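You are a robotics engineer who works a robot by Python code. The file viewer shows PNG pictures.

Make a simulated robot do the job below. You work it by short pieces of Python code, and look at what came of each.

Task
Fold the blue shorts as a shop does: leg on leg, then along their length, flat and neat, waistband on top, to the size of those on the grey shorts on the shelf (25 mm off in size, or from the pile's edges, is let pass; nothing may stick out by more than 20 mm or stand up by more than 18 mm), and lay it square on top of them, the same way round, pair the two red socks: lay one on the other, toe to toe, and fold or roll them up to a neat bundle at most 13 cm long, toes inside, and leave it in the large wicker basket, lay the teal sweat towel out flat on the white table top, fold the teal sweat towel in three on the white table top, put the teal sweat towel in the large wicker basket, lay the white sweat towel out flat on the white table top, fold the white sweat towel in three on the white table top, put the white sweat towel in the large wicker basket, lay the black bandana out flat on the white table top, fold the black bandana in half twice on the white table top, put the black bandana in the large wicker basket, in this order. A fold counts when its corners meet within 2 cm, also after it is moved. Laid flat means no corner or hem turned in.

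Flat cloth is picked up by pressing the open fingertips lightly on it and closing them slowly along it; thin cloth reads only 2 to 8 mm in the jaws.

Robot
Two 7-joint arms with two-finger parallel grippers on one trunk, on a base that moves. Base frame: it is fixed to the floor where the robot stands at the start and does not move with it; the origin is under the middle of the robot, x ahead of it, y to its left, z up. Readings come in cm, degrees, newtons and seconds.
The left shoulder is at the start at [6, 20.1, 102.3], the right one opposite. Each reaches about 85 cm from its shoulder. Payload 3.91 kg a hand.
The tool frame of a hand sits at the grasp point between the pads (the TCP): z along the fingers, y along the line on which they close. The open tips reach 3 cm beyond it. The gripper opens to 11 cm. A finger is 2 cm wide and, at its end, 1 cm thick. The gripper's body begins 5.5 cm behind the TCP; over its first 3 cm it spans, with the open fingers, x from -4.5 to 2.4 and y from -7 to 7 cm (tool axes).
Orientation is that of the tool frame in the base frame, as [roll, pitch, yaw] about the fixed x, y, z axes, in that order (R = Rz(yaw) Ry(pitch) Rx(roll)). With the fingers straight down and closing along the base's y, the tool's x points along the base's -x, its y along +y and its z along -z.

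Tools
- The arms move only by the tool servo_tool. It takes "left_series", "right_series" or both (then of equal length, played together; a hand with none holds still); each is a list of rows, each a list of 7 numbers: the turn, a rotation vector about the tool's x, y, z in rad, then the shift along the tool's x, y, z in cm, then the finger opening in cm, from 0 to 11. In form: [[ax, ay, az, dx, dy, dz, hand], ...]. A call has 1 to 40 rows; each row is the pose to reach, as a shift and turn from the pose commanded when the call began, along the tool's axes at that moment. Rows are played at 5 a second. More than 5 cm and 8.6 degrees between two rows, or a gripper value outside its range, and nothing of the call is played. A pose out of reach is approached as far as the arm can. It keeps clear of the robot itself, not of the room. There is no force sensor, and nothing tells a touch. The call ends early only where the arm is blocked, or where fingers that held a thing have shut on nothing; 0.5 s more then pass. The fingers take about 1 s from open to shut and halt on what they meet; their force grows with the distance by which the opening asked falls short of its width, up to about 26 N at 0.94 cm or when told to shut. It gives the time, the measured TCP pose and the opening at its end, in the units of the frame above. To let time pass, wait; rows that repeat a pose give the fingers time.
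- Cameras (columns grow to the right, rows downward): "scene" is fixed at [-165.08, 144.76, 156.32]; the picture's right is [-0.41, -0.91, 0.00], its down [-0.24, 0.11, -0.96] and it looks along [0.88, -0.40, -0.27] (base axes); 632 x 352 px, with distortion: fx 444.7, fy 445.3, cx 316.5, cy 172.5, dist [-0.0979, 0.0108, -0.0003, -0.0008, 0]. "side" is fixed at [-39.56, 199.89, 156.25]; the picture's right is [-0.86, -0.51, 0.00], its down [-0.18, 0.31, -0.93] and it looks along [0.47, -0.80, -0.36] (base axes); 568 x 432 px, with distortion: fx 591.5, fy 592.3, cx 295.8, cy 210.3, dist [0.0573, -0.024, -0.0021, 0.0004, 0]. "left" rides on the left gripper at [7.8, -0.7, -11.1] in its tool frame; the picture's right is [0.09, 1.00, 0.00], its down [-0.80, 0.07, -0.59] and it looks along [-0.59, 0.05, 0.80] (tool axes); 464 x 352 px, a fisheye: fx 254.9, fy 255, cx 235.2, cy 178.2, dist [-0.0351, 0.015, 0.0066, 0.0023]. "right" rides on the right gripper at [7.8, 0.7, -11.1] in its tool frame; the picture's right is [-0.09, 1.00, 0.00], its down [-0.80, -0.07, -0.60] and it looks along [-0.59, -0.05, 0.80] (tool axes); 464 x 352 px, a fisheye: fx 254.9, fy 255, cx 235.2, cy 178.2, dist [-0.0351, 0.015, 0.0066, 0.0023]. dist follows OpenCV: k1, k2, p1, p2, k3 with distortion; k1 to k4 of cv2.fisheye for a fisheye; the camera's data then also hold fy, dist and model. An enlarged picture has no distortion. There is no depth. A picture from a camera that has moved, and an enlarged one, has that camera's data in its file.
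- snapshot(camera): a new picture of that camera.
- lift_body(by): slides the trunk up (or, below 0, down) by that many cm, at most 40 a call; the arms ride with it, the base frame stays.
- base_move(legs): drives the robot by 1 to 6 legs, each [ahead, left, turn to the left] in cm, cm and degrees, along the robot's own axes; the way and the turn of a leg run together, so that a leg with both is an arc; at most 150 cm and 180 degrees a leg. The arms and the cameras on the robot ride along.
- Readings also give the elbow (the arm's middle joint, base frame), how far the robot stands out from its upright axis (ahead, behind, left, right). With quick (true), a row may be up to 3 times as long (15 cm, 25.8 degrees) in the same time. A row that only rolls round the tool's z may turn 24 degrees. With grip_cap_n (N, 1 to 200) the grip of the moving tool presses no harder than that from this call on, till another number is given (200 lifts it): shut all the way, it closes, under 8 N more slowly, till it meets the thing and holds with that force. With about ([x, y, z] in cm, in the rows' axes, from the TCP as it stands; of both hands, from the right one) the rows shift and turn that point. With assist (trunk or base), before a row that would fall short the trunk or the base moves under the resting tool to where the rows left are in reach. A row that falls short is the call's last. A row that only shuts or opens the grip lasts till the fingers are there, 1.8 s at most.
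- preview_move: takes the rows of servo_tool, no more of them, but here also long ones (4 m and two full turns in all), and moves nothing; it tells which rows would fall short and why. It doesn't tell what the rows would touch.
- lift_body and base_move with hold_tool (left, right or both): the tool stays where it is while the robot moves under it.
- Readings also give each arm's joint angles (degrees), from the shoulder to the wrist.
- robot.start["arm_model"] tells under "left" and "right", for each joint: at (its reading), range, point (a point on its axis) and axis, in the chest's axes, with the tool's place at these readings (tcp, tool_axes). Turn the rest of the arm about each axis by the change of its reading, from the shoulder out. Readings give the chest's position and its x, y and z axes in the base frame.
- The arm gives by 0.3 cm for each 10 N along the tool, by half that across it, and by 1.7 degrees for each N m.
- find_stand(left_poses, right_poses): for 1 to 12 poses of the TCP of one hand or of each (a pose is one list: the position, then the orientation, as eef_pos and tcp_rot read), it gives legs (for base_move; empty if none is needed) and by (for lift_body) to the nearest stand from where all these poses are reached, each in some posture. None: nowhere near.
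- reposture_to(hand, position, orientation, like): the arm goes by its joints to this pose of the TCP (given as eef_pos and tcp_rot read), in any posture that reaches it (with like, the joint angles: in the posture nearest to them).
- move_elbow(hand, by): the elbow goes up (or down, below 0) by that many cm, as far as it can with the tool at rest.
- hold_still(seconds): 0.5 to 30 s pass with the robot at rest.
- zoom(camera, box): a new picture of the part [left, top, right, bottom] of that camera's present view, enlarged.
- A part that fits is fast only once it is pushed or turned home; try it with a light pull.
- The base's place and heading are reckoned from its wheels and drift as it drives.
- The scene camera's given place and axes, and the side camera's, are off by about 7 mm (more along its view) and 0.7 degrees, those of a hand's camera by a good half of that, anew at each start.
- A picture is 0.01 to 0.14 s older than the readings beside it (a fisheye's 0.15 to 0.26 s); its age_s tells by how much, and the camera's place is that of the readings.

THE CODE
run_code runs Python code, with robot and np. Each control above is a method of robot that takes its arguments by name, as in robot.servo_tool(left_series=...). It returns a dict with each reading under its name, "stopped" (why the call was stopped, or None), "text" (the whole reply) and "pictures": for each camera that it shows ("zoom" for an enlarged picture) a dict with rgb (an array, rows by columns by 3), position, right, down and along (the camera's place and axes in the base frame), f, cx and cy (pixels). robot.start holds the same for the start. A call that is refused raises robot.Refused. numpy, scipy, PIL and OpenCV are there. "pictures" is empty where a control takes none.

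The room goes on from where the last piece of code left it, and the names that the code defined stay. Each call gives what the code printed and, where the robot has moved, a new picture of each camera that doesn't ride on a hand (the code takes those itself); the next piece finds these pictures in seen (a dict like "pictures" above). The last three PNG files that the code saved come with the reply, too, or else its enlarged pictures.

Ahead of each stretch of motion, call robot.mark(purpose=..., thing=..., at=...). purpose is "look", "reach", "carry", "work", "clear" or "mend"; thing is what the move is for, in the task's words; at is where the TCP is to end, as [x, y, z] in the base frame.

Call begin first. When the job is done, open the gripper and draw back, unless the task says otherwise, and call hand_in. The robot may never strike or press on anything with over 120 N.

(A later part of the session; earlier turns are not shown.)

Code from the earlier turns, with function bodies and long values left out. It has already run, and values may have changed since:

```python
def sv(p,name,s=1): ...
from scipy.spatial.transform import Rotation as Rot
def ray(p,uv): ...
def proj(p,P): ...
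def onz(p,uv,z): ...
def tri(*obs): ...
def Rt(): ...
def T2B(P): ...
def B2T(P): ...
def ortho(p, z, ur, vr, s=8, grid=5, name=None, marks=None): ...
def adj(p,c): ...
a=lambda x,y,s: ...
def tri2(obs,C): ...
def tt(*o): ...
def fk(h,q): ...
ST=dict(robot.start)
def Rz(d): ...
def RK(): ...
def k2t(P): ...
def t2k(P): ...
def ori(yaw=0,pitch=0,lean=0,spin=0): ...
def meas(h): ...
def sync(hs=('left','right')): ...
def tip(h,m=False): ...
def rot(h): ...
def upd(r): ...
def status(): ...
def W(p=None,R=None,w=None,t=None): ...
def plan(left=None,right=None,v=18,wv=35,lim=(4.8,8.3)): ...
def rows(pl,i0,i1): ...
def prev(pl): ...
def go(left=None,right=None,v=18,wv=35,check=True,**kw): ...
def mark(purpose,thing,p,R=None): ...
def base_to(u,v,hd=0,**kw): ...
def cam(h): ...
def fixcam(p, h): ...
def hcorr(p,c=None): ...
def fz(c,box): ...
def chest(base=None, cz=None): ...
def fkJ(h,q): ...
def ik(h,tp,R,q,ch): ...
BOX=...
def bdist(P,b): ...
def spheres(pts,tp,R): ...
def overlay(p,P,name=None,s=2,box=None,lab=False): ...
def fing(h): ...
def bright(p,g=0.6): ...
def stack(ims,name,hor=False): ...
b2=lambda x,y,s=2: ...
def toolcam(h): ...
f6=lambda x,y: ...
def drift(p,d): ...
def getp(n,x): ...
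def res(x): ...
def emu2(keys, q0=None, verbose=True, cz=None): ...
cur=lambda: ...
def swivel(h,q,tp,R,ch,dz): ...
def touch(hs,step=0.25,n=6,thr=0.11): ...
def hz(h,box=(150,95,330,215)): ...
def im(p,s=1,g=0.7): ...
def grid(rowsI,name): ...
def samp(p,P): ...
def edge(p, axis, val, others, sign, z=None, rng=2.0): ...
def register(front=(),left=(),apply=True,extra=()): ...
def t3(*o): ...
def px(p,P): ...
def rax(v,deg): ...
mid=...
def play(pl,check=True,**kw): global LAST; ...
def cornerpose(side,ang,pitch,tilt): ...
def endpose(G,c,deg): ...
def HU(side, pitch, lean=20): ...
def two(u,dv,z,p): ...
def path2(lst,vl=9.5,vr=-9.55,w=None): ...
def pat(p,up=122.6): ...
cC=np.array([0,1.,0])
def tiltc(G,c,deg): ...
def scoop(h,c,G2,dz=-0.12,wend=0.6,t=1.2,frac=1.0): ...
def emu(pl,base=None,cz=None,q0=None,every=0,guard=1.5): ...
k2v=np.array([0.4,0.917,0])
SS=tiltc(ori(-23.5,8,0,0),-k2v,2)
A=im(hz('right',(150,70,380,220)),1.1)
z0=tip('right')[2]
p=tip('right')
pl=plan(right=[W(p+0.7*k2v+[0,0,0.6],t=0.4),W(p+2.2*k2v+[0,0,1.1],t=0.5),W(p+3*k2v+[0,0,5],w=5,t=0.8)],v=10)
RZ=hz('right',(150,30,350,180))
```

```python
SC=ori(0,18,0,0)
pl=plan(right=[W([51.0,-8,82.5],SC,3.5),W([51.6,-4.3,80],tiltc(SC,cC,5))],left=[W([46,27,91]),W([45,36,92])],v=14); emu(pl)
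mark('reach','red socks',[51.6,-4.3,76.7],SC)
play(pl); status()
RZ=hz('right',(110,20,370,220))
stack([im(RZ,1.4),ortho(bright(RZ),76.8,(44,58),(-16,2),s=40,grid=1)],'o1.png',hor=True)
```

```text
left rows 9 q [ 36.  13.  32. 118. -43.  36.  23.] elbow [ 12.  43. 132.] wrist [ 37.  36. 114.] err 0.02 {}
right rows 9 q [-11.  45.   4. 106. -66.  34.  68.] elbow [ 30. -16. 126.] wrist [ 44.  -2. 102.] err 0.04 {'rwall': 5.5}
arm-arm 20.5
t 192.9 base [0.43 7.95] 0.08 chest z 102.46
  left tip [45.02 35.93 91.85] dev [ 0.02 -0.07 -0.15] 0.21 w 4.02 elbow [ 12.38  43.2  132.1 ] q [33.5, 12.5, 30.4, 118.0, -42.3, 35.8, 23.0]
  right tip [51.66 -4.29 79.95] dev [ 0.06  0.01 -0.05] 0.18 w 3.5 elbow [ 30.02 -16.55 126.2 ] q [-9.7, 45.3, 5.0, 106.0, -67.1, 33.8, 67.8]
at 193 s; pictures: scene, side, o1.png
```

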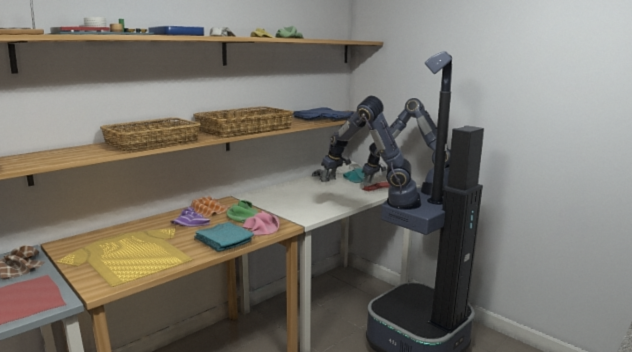

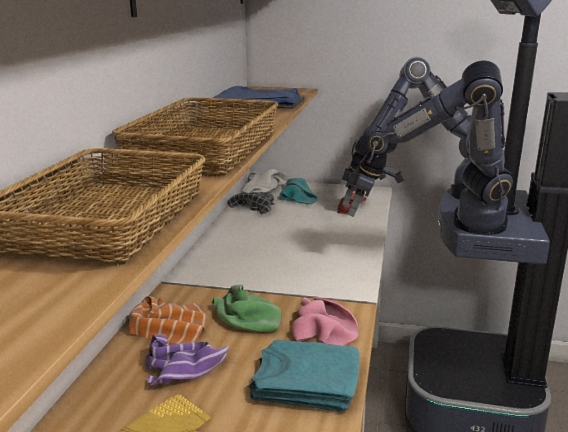

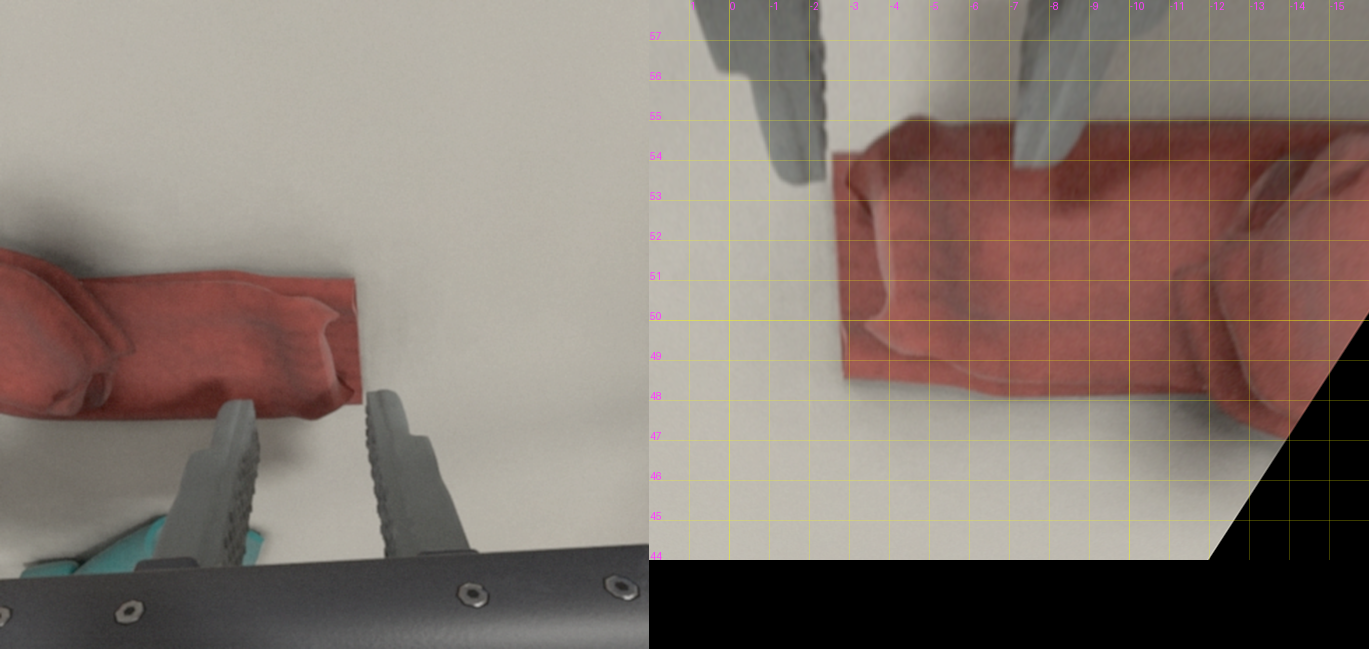

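```python
go(right=[W([51.8,-4.05,77.3],t=0.5),W([51.8,-4.05,76.4],t=0.4)],v=8); print(tip('right',1)-tip('right'))
go(right=scoop('right',cC,tiltc(SC,cC,11),dz=-0.02,wend=0.8,t=1.1)); status()
A=im(hz('right',(110,50,370,220)),1.1)
p=tip('right')
if ST['right_width']>0.25:
    mark('work','red socks',p+[2.5,17,0.6],SC)
    pl=plan(right=[W(p+[0.2,1.2,0.6],tiltc(SC,cC,15)),W(p+[2.5,17,0.7])],v=12); emu(pl); play(pl); status()
RZ=hz('right',(20,20,340,220))
stack([A,im(RZ,1.1),ortho(bright(RZ),77.2,(44,60),(-8,16),s=25,grid=2)],'o1.png',hor=True)
sv(fz('side',[305,180,385,240]),'o2.png',1.5)
```

```text
[ 0.03 -0.    0.1 ]
t 196.9 base [0.43 7.95] 0.08 chest z 102.47
  left tip [45.03 35.97 91.85] dev [ 0.03 -0.03 -0.15] 0.21 w 4.02 elbow [ 12.47  43.16 132.1 ] q [33.5, 12.6, 30.4, 117.9, -42.3, 35.8, 23.0]
  right tip [51.88 -5.34 76.54] dev [0.08 0.06 0.08] 0.23 w 0.47 elbow [ 32.03 -13.45 124.4 ] q [-13.9, 51.6, -0.7, 104.1, -72.6, 34.5, 74.1]
right rows 10 q [-29.  69.   7.  78. -61.  55.  72.] elbow [ 34.  -2. 119.] wrist [47. 17. 99.] err 0.04 {'table': 7.4}
arm-arm 6.9
t 200.1 base [0.43 7.95] 0.08 chest z 102.47
  left tip [45.03 35.99 91.84] dev [ 0.03 -0.01 -0.16] 0.28 w 4.02 elbow [ 12.38  43.2  132.1 ] q [33.5, 12.5, 30.4, 118.0, -42.3, 35.7, 23.0]
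  right tip [54.39 11.55 77.07] dev [ 0.09 -0.05 -0.09] 0.29 w 0.46 elbow [ 33.91  -2.31 119.3 ] q [-28.6, 68.6, 7.0, 78.5, -61.0, 54.7, 72.5]
at 200 s; pictures: scene, side, o1.png, o2.png
```

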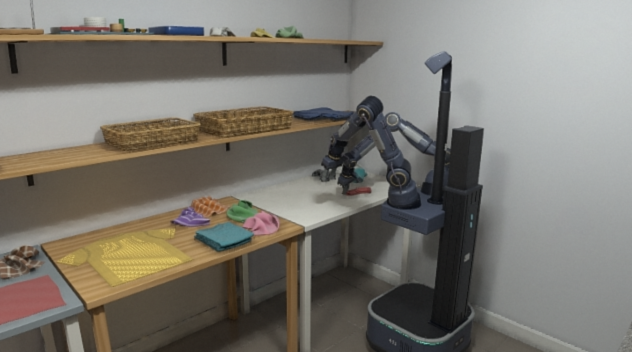

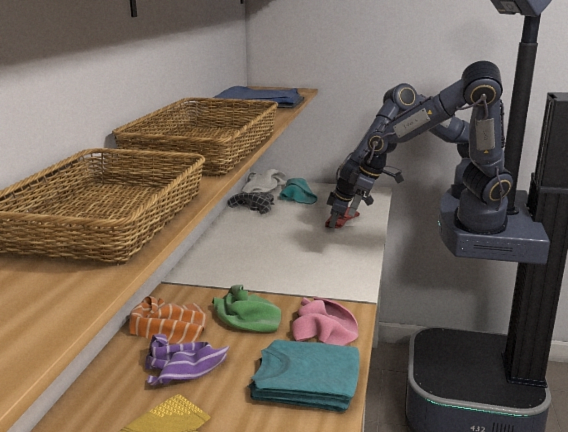

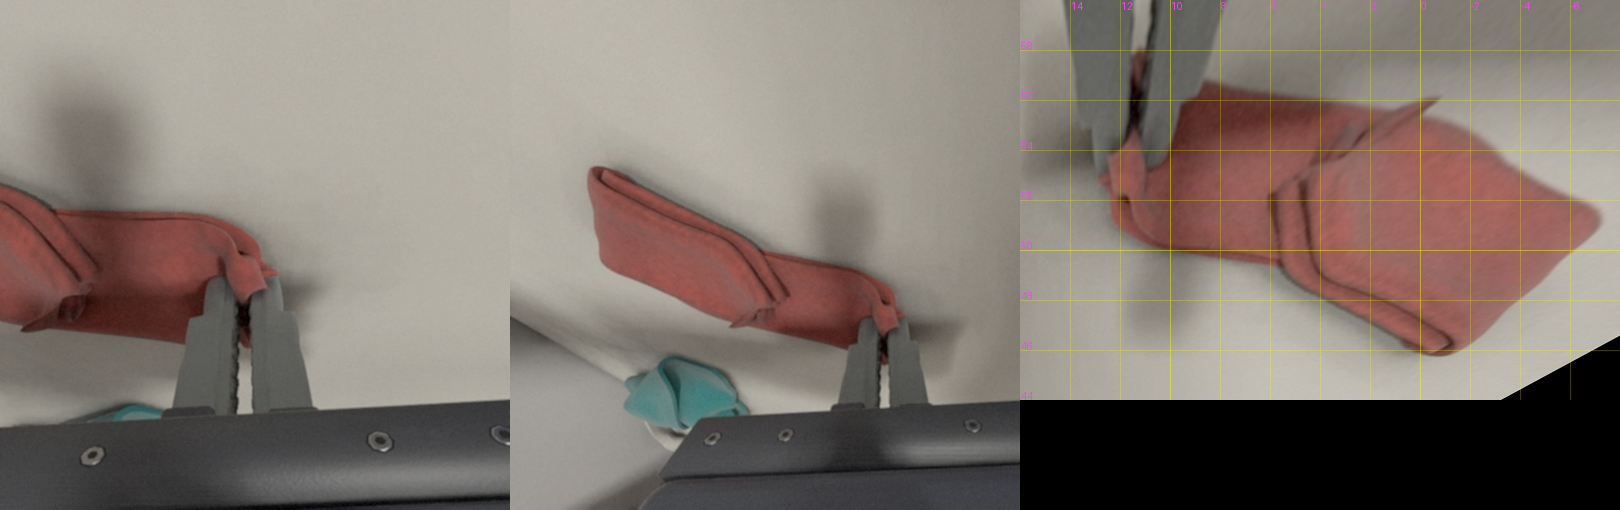

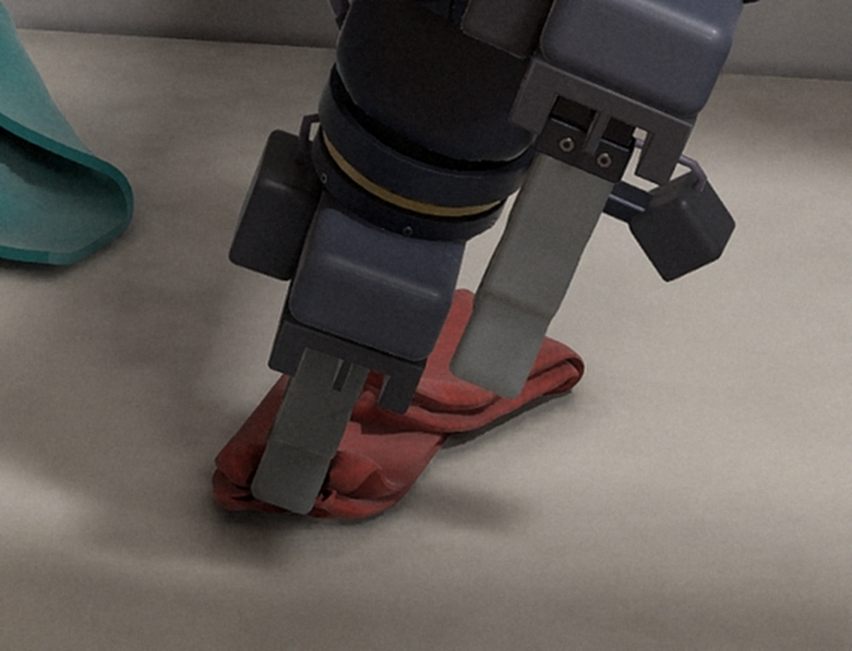

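```python
k3=np.array([0.4,0.917,0]); SC0=rot('right'); SCd=tiltc(ori(-23,18,0,0),-k3,48)
pl=plan(right=[W([54.2,10,81],mid(SC0,SCd,.2)),W([53.2,5.2,83.3],mid(SC0,SCd,.55)),W([51.9,1.2,81.7],mid(SC0,SCd,.85)),W([51.2,-0.8,79.0],SCd)],v=6,wv=28); emu(pl)
mark('work','red socks',[51.2,-0.8,79],SCd)
play(pl); status()
RZ=hz('right',(120,0,400,220))
stack([im(RZ,1.3),ortho(bright(RZ),77.5,(42,60),(-10,12),s=28,grid=2)],'o1.png',hor=True)
sv(fz('side',[305,180,385,240]),'o2.png',1.5)
```

```text
right rows 17 q [-17.  52. -29. 120. -53. -45.  87.] elbow [ 32. -12. 125.] wrist [ 38. -13.  94.] err 0.05 {'table': 3.9}
arm-arm 7.2
t 203.9 base [0.43 7.95] 0.08 chest z 102.48
  left tip [45.02 35.95 91.85] dev [ 0.02 -0.05 -0.15] 0.21 w 4.02 elbow [ 12.47  43.16 132.1 ] q [33.5, 12.5, 30.4, 118.0, -42.3, 35.7, 23.1]
  right tip [51.27 -0.86 78.97] dev [ 0.07 -0.06 -0.03] 0.5 w 0.44 elbow [ 31.78 -12.4  124.7 ] q [-16.3, 51.9, -27.4, 119.9, -52.0, -43.8, 85.8]
at 204 s; pictures: scene, side, o1.png, o2.png
```

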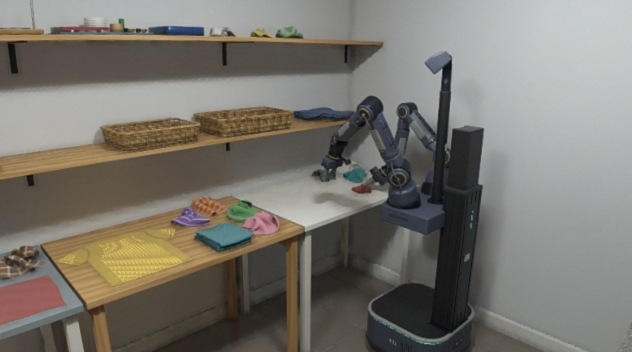

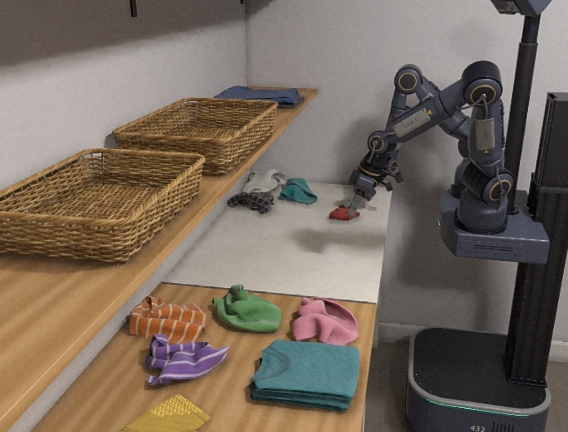

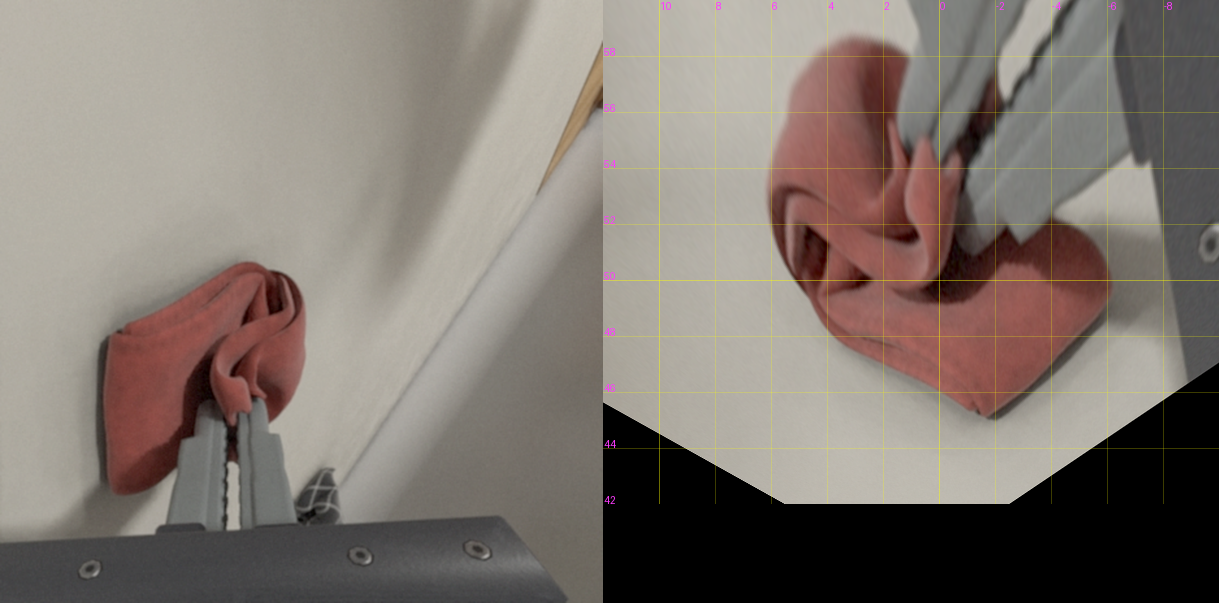

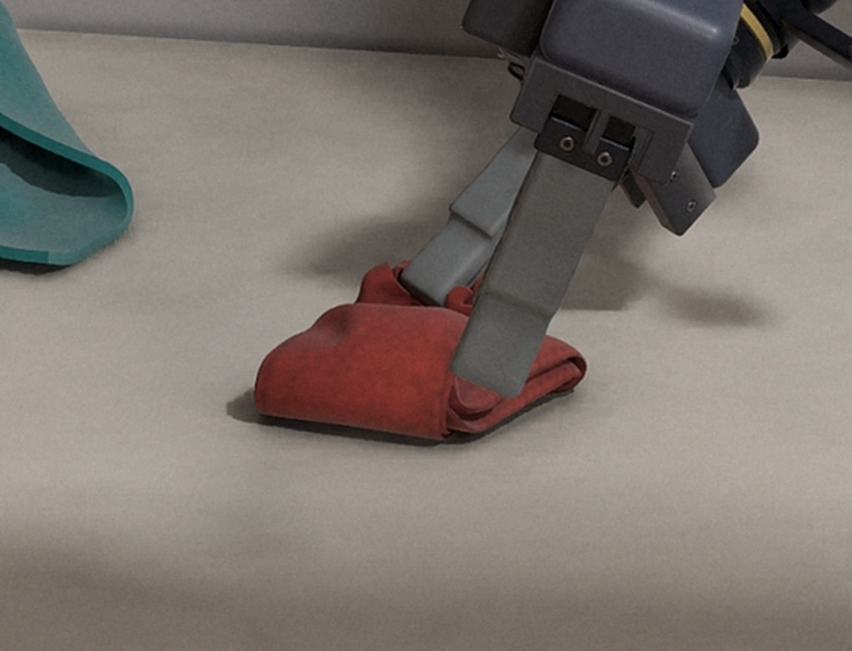

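```python
p=tip('right')
pl=plan(right=[W(p+[-1.2,-1.8,-0.1],t=0.8),W(p+[-1.3,-2.1,0.5],w=2.4,t=0.7),W(p+[-2.6,-5,2.8],t=0.7),W([48,-3,85],ori(-15,15,0,0),w=3,t=1.2)],v=8,wv=35); emu(pl); play(pl); status()
RZ=hz('right',(130,0,380,200))
stack([im(RZ,1.3),ortho(bright(RZ),77.8,(42,60),(-12,10),s=28,grid=2)],'o1.png',hor=True)
Zs=fz('side',[315,185,375,230]); sv(Zs,'o2.png',1.5)
```

```text
right rows 20 q [ -65.   62.  -67.  109. -131.  -37.  172.] elbow [ 19.   7. 127.] wrist [ 42.  -1. 108.] err 0.05 {'table': 3.8}
arm-arm 18.3
t 209.3 base [0.43 7.95] 0.08 chest z 102.47
  left tip [45.03 35.99 91.83] dev [ 0.03 -0.01 -0.17] 0.28 w 4.02 elbow [ 12.47  43.16 132.1 ] q [33.5, 12.6, 30.4, 117.9, -42.3, 35.8, 23.1]
  right tip [48.12 -3.03 84.91] dev [ 0.12 -0.03 -0.09] 0.39 w 2.98 elbow [ 18.83   8.5  126.  ] q [-65.5, 63.6, -69.4, 109.3, -128.0, -38.9, 169.8]
at 209 s; pictures: scene, side, o1.png, o2.png
```

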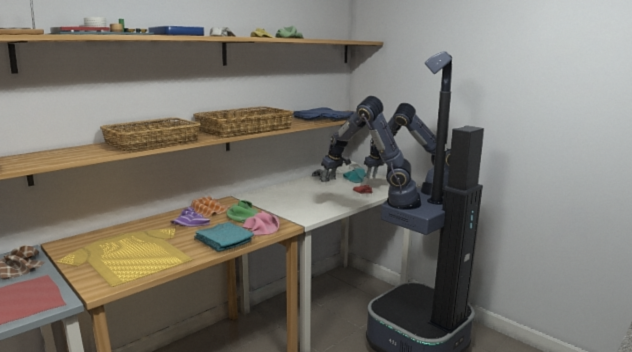

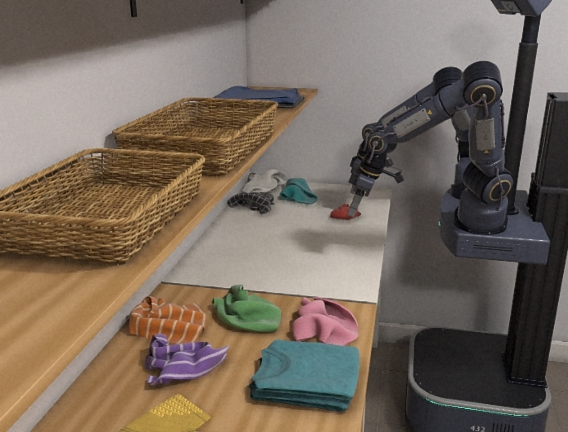

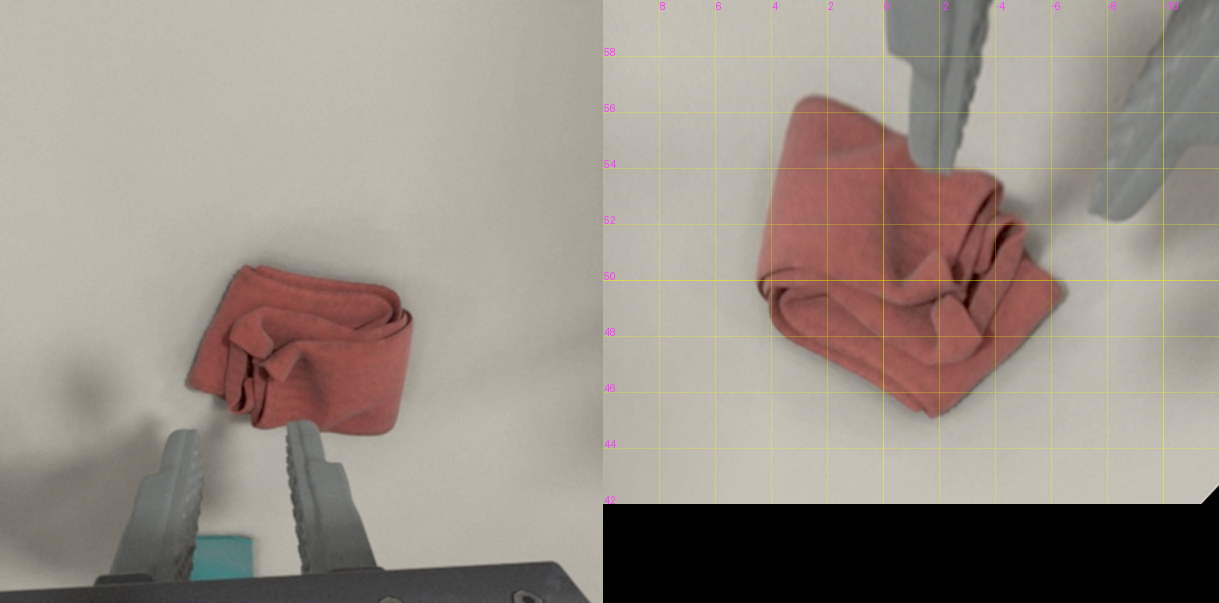

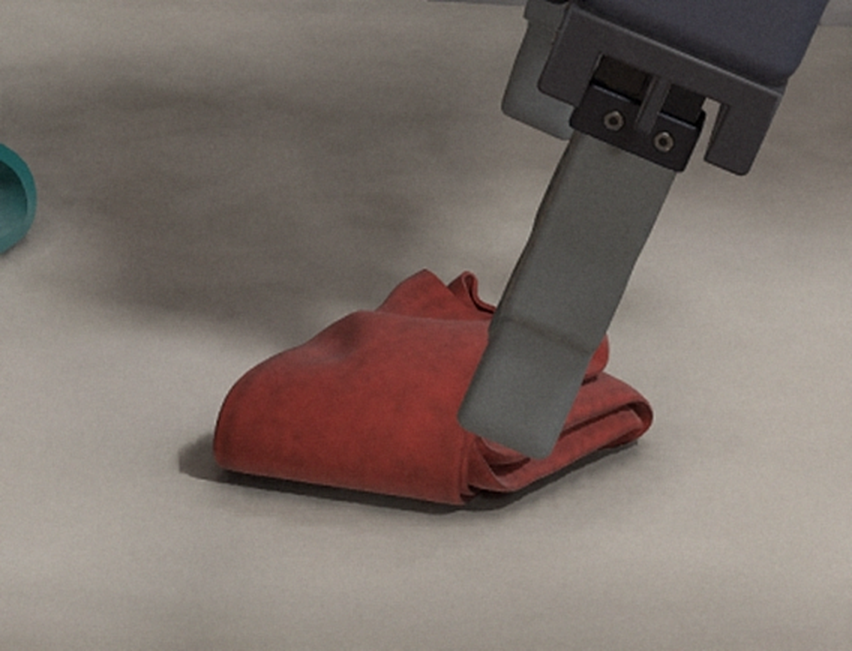

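```python
def rpose(tp,R):
    Rk=RK().T@R; return [float(v) for v in t2k(tp)-3*Rk[:,2]],[float(v) for v in Rot.from_matrix(Rk).as_euler('xyz',degrees=True)]
def jsim(h,tp,R,like):
    ch=chest(); q1,e,_=ik(h,tp,R,like,ch); q0=np.array(ST[h+'_joint angles']); mn={}; T=[]
    for f in np.linspace(0,1,15):
        x_,Rr,pts,_=fkJ(h,q0*(1-f)+q1*f); Rw=ch[1]@Rr; t_=ch[1]@x_+ch[0]+3*Rw[:,2]; s=spheres(pts@ch[1].T+ch[0],t_,Rw); T.append(t_)
        for k,b in BOX.items(): mn[k]=min(mn.get(k,99),round(float((bdist(s[:,:3],b)-s[:,3]).min()),1))
    print(q1.round(0),round(e,2),mn); print(np.array(T).round(0).T); return q1
def repost(h,tp,R,like):
    p,o=rpose(tp,R); r=robot.reposture_to(hand=h,position=p,orientation=o,like=[float(v) for v in like]); upd(r); sync([h]); return r
q1=jsim('right',[40,-16,100],ori(10,5),[-15,25,0,105,-15,55,15])
```

```text
[-10.   6.  -4. 108. -21.  65.   4.] 0.01 {'shelf': 14.9, 'upper': 40.0, 'table': 16.6, 'wall': 41.1, 'rwall': 7.3, 'basket': 41.8}
[[ 48.  51.  54.  56.  58.  59.  59.  59.  57.  55.  53.  50.  47.  43.  40.]
 [ -3.  -2.  -2.  -3.  -4.  -7.  -9. -12. -15. -17. -18. -18. -18. -17. -16.]
 [ 85.  85.  86.  88.  89.  91.  92.  93.  94.  94.  95.  96.  97.  98. 100.]]
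at 209 s; pictures: none, as the robot has not moved
```

```python
mark('clear','red socks',[40,-16,100],ori(10,5))
repost('right',[40,-16,100],ori(10,5),q1)
BG=ori(-113,27,0,0)
pl=plan(left=[W([48,18,90],ori(-60,24,0,0),8),W([50.5,-0.3,83],BG,10.6)],v=20,wv=45); emu(pl)
mark('reach','red socks',[50.3,-1,76.7],BG)
play(pl); status()
L15=cam('left'); stack([im(L15,1.5),ortho(bright(L15),77.5,(40,62),(-12,10),s=24,grid=2)],'o1.png',hor=True)
```

```text
left rows 16 q [  7.  72.  52.  75. -47.  64. -64.] elbow [ 38.  35. 111.] wrist [ 55.  10. 104.] err 0.05 {}
arm-arm 18.5
t 217.4 base [0.43 7.95] 0.08 chest z 102.51
  left tip [50.59 -0.29 82.86] dev [ 0.09  0.01 -0.14] 0.15 w 10.45 elbow [ 38.29  35.41 110.5 ] q [7.4, 72.7, 52.6, 74.8, -47.7, 63.7, -63.3]
  right tip [ 40.02 -16.1   99.9 ] dev [-0.03 -0.06 -0.03] 0.14 w 2.98 elbow [  9.44 -22.9  134.4 ] q [-15.6, 5.5, -10.3, 108.4, -20.8, 64.5, 3.4]
at 217 s; pictures: scene, side, o1.png
```

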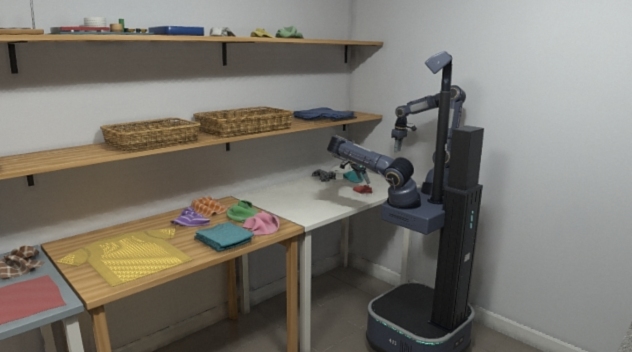

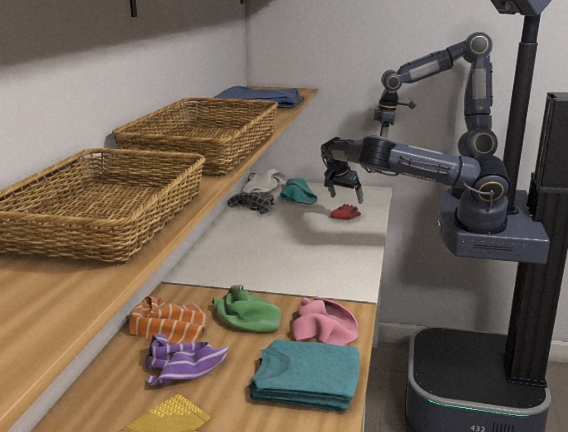

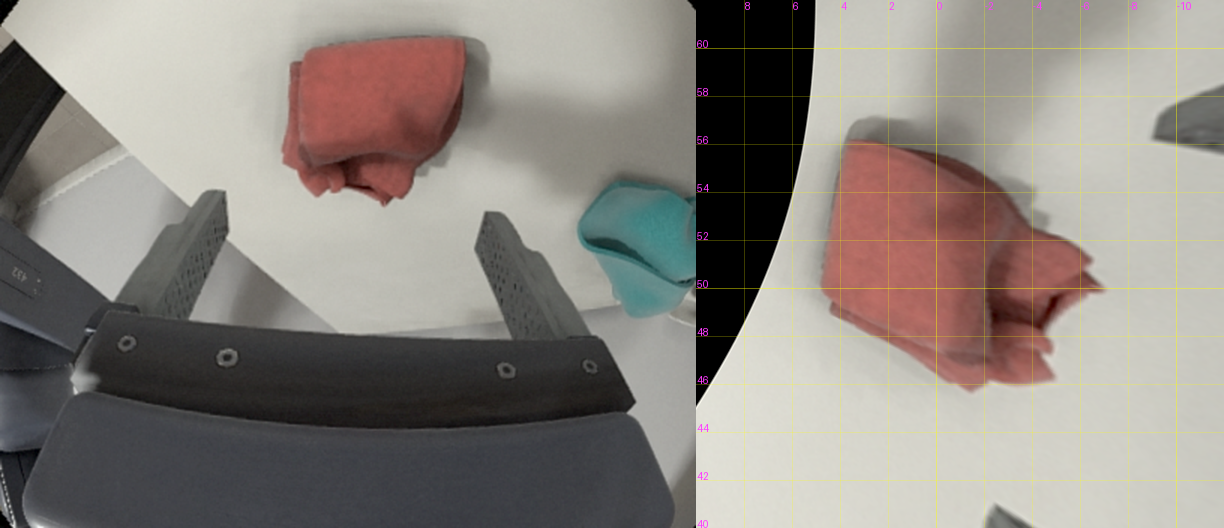

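```python
go(left=[W([50.7,-0.8,78.5]),W([50.7,-0.8,76.7],t=0.5),W(w=4.5,t=1.4),W(t=0.2)],v=10); status()
im(hz('left',(130,40,350,220)),1.5).save('o1.png')
Zs=fz('side',[315,185,375,230]); sv(Zs,'o2.png',1.3)
```

```text
t 227.0 base [0.43 7.95] 0.08 chest z 102.38
  left tip [50.75 -0.8  76.59] dev [ 0.05 -0.   -0.11] 0.15 w 4.48 elbow [ 39.24  34.53 106.8 ] q [7.9, 79.2, 49.5, 73.0, -50.8, 59.1, -65.1]
  right tip [ 40.02 -16.1   99.9 ] dev [-0.03 -0.06 -0.03] 0.14 w 2.98 elbow [  9.31 -22.96 134.3 ] q [-15.6, 5.4, -10.3, 108.2, -20.8, 64.8, 3.4]
at 227 s; pictures: scene, side, o1.png, o2.png
```

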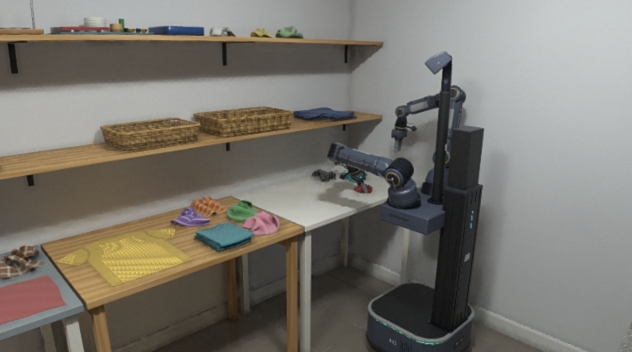

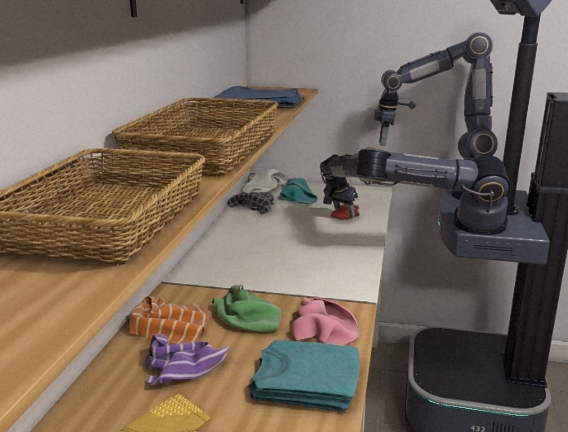

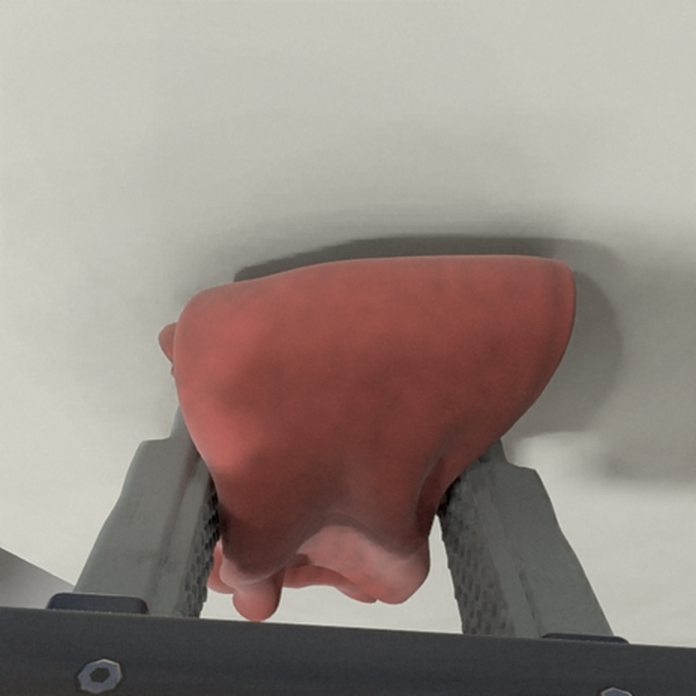

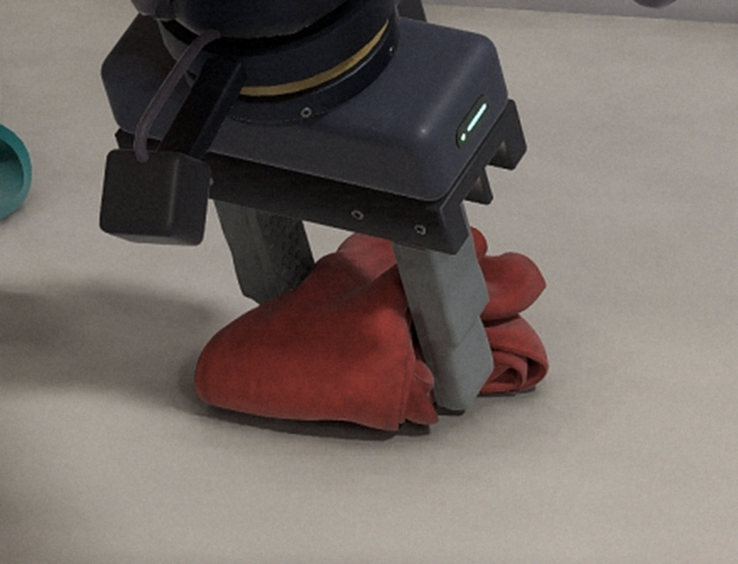

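```python
BP=ori(0,28,0,0)
mark('carry','red socks',[82,47,118],BP)
go(left=[W(w=3.8,t=0.4),W([50.7,-0.8,79.5],t=0.7),W([50,3,86],t=0.7)],v=12); status()
im(hz('left',(130,40,350,220)),1.3).save('o1.png')
Zs=fz('side',[305,160,385,230]); sv(Zs,'o2.png',1.3)
bb=[7,26,0]; b0=[0.43,7.95,0]; RH=([40,-16,112],rot('right')); RH2=([46.6,2,112],rot('right'))
_=emu2([(b0,dict(left=([50,3,98],BG),right=RH)),(b0,dict(left=([50,28,130],ori(0,40,0,0)),right=RH)),(bb,dict(left=([56.6,46,130],ori(0,40,0,0)),right=RH2)),(bb,dict(left=([78,47.5,129],ori(0,40,0,0)),right=RH2)),(bb,dict(left=([82,47.5,117.8],BP),right=RH2))],cz=114.4)
```

```text
t 230.6 base [0.43 7.95] 0.08 chest z 102.46
  left tip [50.03  3.02 85.93] dev [ 0.03  0.02 -0.07] 0.27 w 3.82 elbow [ 36.87  38.5  112.3 ] q [11.9, 67.6, 55.4, 79.0, -45.8, 66.2, -64.2]
  right tip [ 40.02 -16.09  99.89] dev [-0.02 -0.05 -0.04] 0.14 w 2.98 elbow [  9.4  -22.99 134.4 ] q [-15.6, 5.5, -10.3, 108.3, -20.8, 64.6, 3.4]
  [0.43, 7.95, 0] aa 20.1 err 0.0 {'rwall': 7.5} [  6.  39. 146.] [ 10. -23. 146.] [ 39.  -1.  60.  95. -34.  56.  26.] [-16.   6. -10. 108. -21.  65.   3.]
  [7, 26, 0] aa 27.3 err 0.0 {} [ 12.  57. 146.] [ 16.  -5. 146.] [ 39.  -1.  60.  95. -34.  56.  26.] [-16.   6. -10. 108. -21.  65.   3.]
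  [7, 26, 0] aa 27.3 err 0.0 {'upper': 6.7} [ 36.  58. 136.] [ 16.  -5. 146.] [ 10.  43.  53.  47. -67.  73.  21.] [-16.   6. -10. 108. -21.  65.   3.]
  [7, 26, 0] aa 27.3 err 0.0 {'upper': 7.4, 'basket': -1.3} [ 42.  54. 130.] [ 16.  -5. 146.] [  5.  59.  50.  29. -68.  78.  13.] [-16.   6. -10. 108. -21.  65.   3.]
at 231 s; pictures: scene, side, o1.png, o2.png
```

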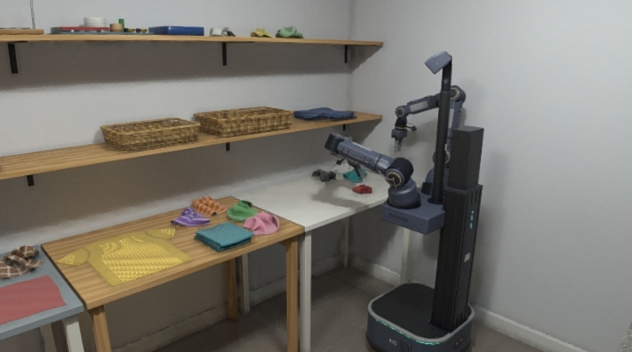

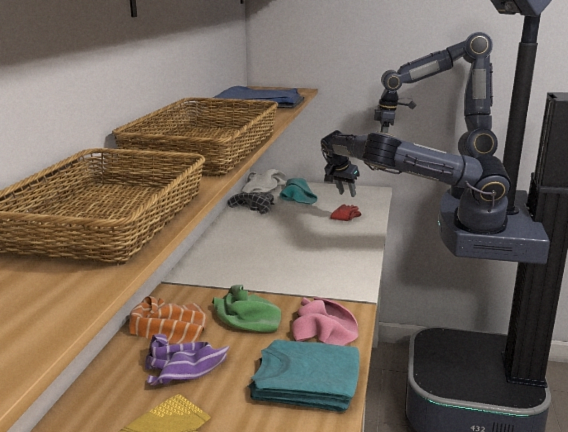

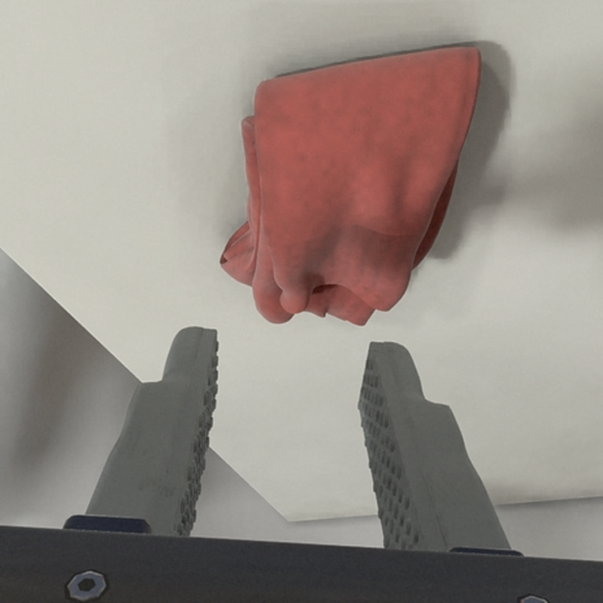

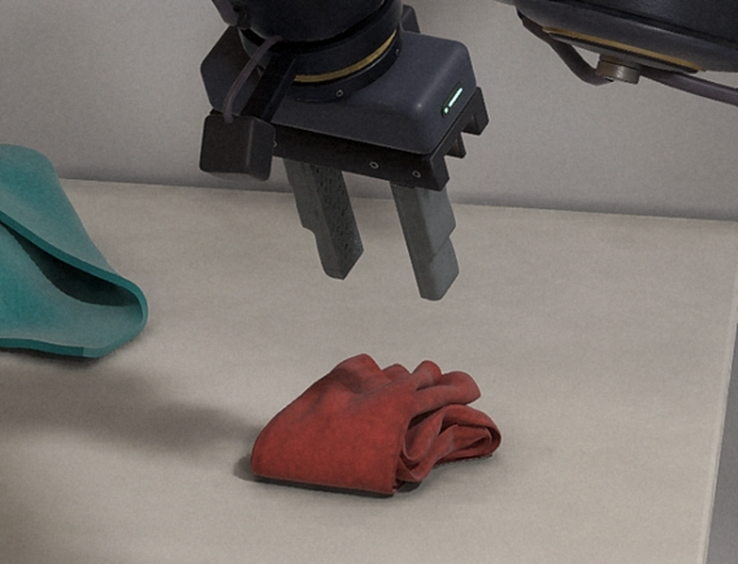

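```python
L15=hz('left',(150,20,360,180)); A=ortho(bright(L15),77.5,(42,60),(-10,8),s=30,grid=2)
cB=np.array([0.17,0.985,0]); BG2=ori(-190,0,0,0)
pl=plan(left=[W([52.6,2.2,83],tiltc(BG2,cB,10),5.5)],v=15,wv=45); emu(pl)
mark('mend','red socks',[52.6,2.2,77],BG2)
play(pl); status()
L16=hz('left',(110,10,390,220)); stack([A,ortho(bright(L16),77.5,(42,60),(-10,8),s=30,grid=2),im(L16,1.1)],'o1.png',hor=True)
```

```text
left rows 12 q [   4.   74.   57.   74.  -67.   74. -129.] elbow [ 39.  34. 110.] wrist [ 53.   6. 106.] err 0.04 {}
arm-arm 14.6
t 233.8 base [0.43 7.95] 0.08 chest z 102.43
  left tip [52.71  2.21 82.91] dev [ 0.11  0.01 -0.09] 0.22 w 5.62 elbow [ 38.67  33.57 110.6 ] q [4.3, 73.6, 56.7, 74.4, -66.6, 73.9, -129.4]
  right tip [ 40.01 -16.11  99.91] dev [-0.03 -0.07 -0.02] 0.14 w 2.98 elbow [  9.4  -22.99 134.4 ] q [-15.6, 5.4, -10.3, 108.3, -20.8, 64.7, 3.4]
at 234 s; pictures: scene, side, o1.png
```

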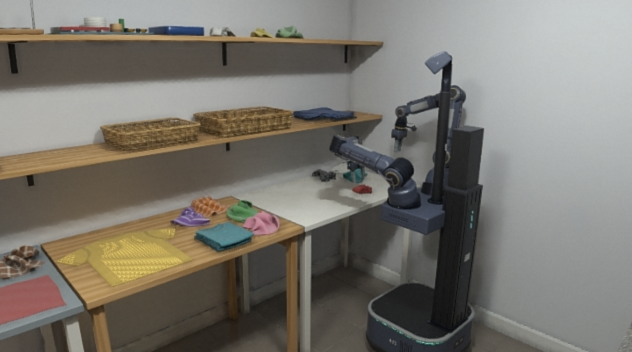

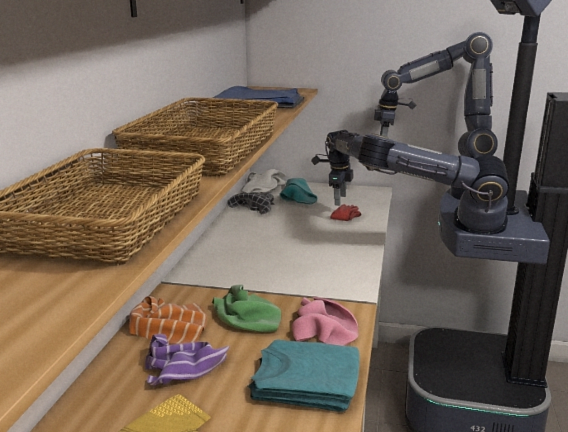

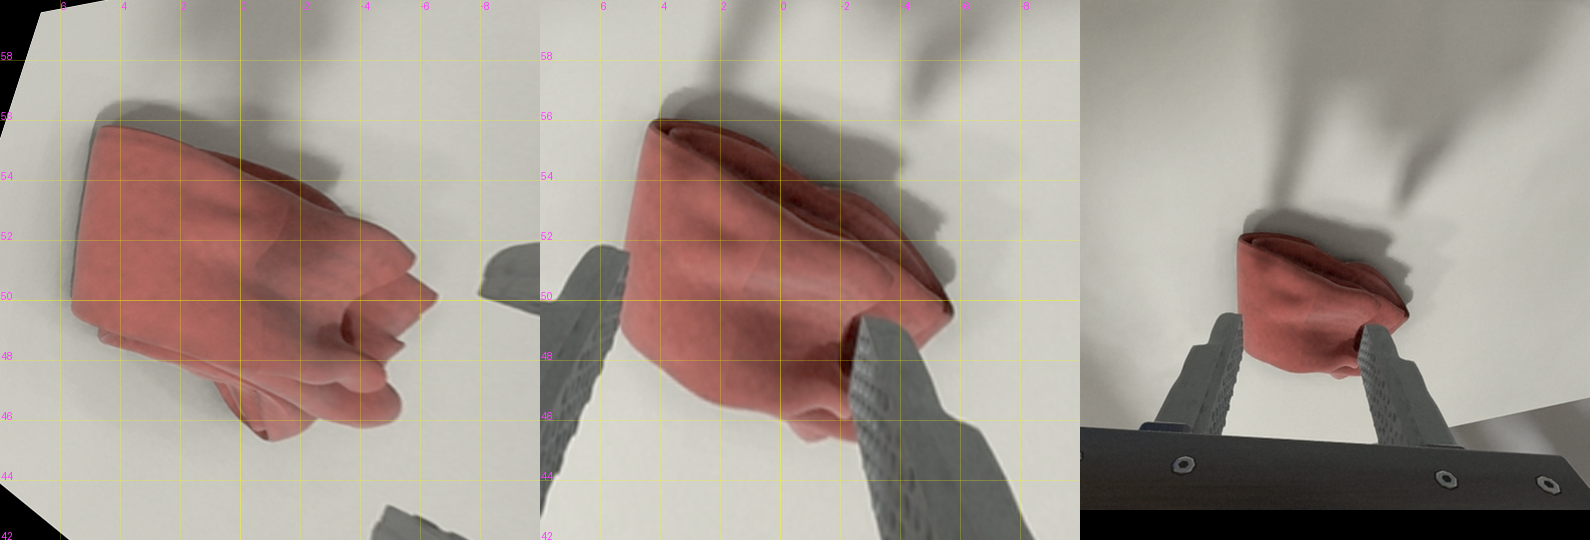

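```python
go(left=[W([52.3,3.15,80],tiltc(BG2,cB,13),5),W([52.3,3.15,77.0],t=0.9)],v=10)
touch(['left'],step=0.2,n=3,thr=0.1)
go(left=scoop('left',cB,tiltc(BG2,cB,17),dz=0.1,wend=1.4,t=1.2)); status()
A=im(hz('left',(110,40,390,220)),1.1)
p=tip('left')
if ST['left_width']>0.6:
    mark('carry','red socks',[80,47,118],HU(1,30,0))
    go(left=[W(p+[-0.3,-1.5,3.5],tiltc(BG2,cB,10)),W(p+[-1,-2.5,11],BG2)],v=10); status()
stack([A,im(hz('left',(110,0,390,220)),1.1)],'o1.png',hor=True)
Zs=fz('side',[305,160,385,230]); sv(Zs,'o2.png',1.3)
```

```text
left cmd z 76.8 dev [ 0.06 -0.01 -0.02]
t 240.5 base [0.43 7.95] 0.08 chest z 102.48
  left tip [51.99  1.41 77.11] dev [-0.    0.03  0.13] 0.17 w 1.0 elbow [ 39.1   35.32 106.4 ] q [9.6, 79.5, 55.8, 77.3, -69.1, 64.2, -130.6]
  right tip [ 40.   -16.09  99.91] dev [-0.04 -0.04 -0.02] 0.14 w 2.98 elbow [  9.44 -22.9  134.4 ] q [-15.6, 5.5, -10.3, 108.3, -20.8, 64.6, 3.4]
t 242.4 base [0.43 7.95] 0.08 chest z 102.37
  left tip [51.06 -1.16 87.89] dev [ 0.07 -0.03 -0.09] 0.12 w 0.96 elbow [ 37.92  27.23 114.2 ] q [-8.7, 71.3, 54.1, 67.8, -65.5, 84.9, -124.6]
  right tip [ 40.04 -16.15  99.94] dev [ 0.   -0.1   0.01] 0.14 w 2.98 elbow [  9.4  -22.99 134.3 ] q [-15.6, 5.5, -10.3, 108.1, -20.7, 64.9, 3.4]
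at 243 s; pictures: scene, side, o1.png, o2.png
```

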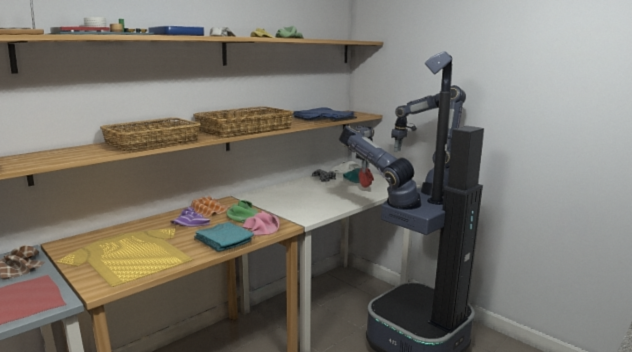

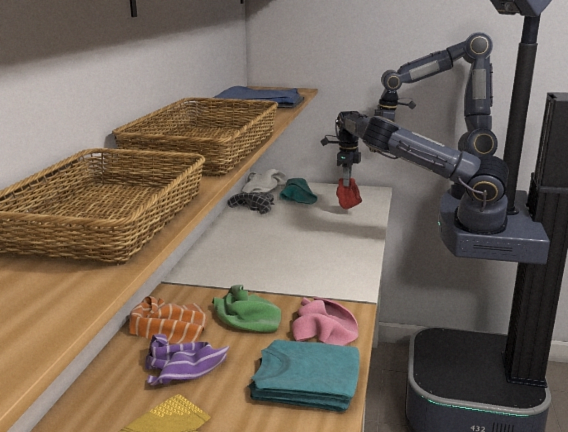

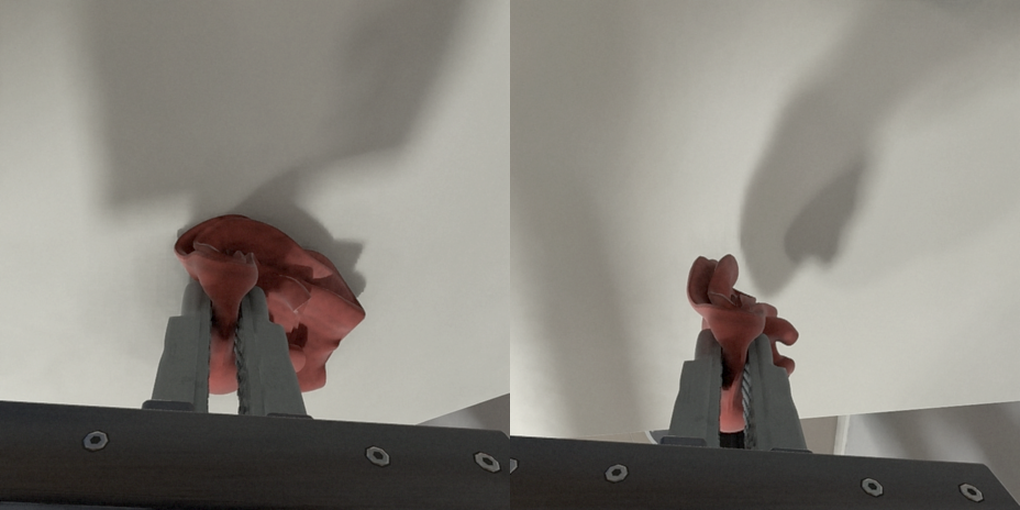

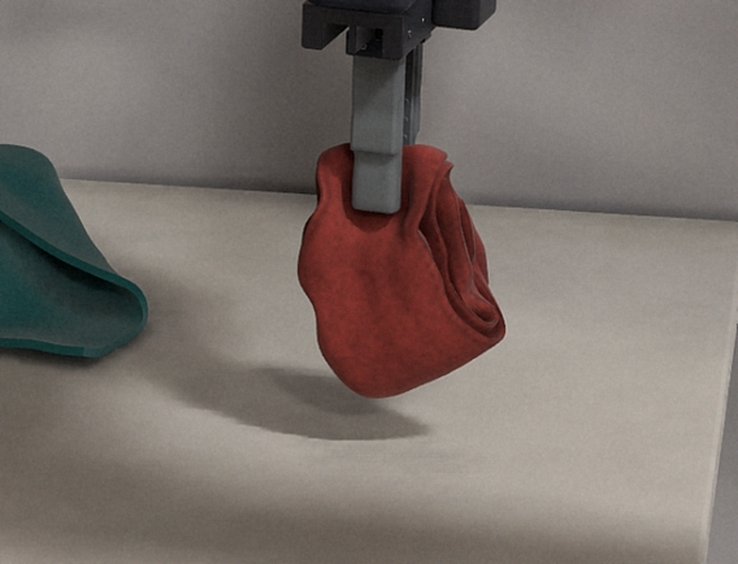

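```python
upd(robot.lift_body(by=12)); sync()
pl=plan(left=[W([49,14,118],mid(BG2,HU(1,45,0),.5)),W([52,29,136],HU(1,45,0))],v=22,wv=40); emu(pl); play(pl)
base_to(7.3,27,0); status()
L17=cam('left'); R17=cam('right')
stack([im(L17,1.5),im(R17,1.5)],'o1.png',hor=True)
print(edge(R17,0,35.9,[-20,-10,0,10,20],1).T, edge(R17,1,-37,[40,45,50,55],1,rng=2.5).T,edge(R17,1,60.7,[45,50,55,60],-1,rng=2.5).T)
print(edge(L17,0,35.9,[20,30,40,50],1).T, edge(L17,1,60.7,[40,45,50,55,60,65],-1,rng=2.5).T)
```

```text
left rows 16 q [ 59.   2.  83.  85. -38.  61. -66.] elbow [  7.  40. 146.] wrist [ 35.  29. 153.] err 0.04 {'shelf': 6.0}
arm-arm 7.7
t 257.2 base [ 7.16 27.54] -0.12 chest z 114.5
  left tip [ 58.83  47.99 136.07] dev [0. 0. 0.] 0.0 w 0.94 elbow [ 13.92  59.47 146.  ] q [55.5, 1.9, 80.8, 85.2, -38.7, 61.1, -64.7]
  right tip [ 46.92   2.87 111.95] dev [0. 0. 0.] 0.0 w 2.98 elbow [ 16.44  -4.27 146.3 ] q [-9.0, 5.6, -3.4, 108.2, -21.5, 64.9, 4.0]
[] [[ 40.    45.    50.    55.  ]
 [-37.6  -37.55 -37.55 -37.4 ]
 [  2.14   2.13   1.69   1.33]] [[45.   50.   55.   60.  ]
 [60.15 60.15 60.2  60.25]
 [ 8.11  7.58  7.3   6.94]]
[[20.  ]
 [34.65]
 [11.75]] [[45.   50.   55.  ]
 [60.25 60.3  60.35]
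 [17.84 14.   14.53]]
at 257 s; pictures: scene, side, o1.png
```

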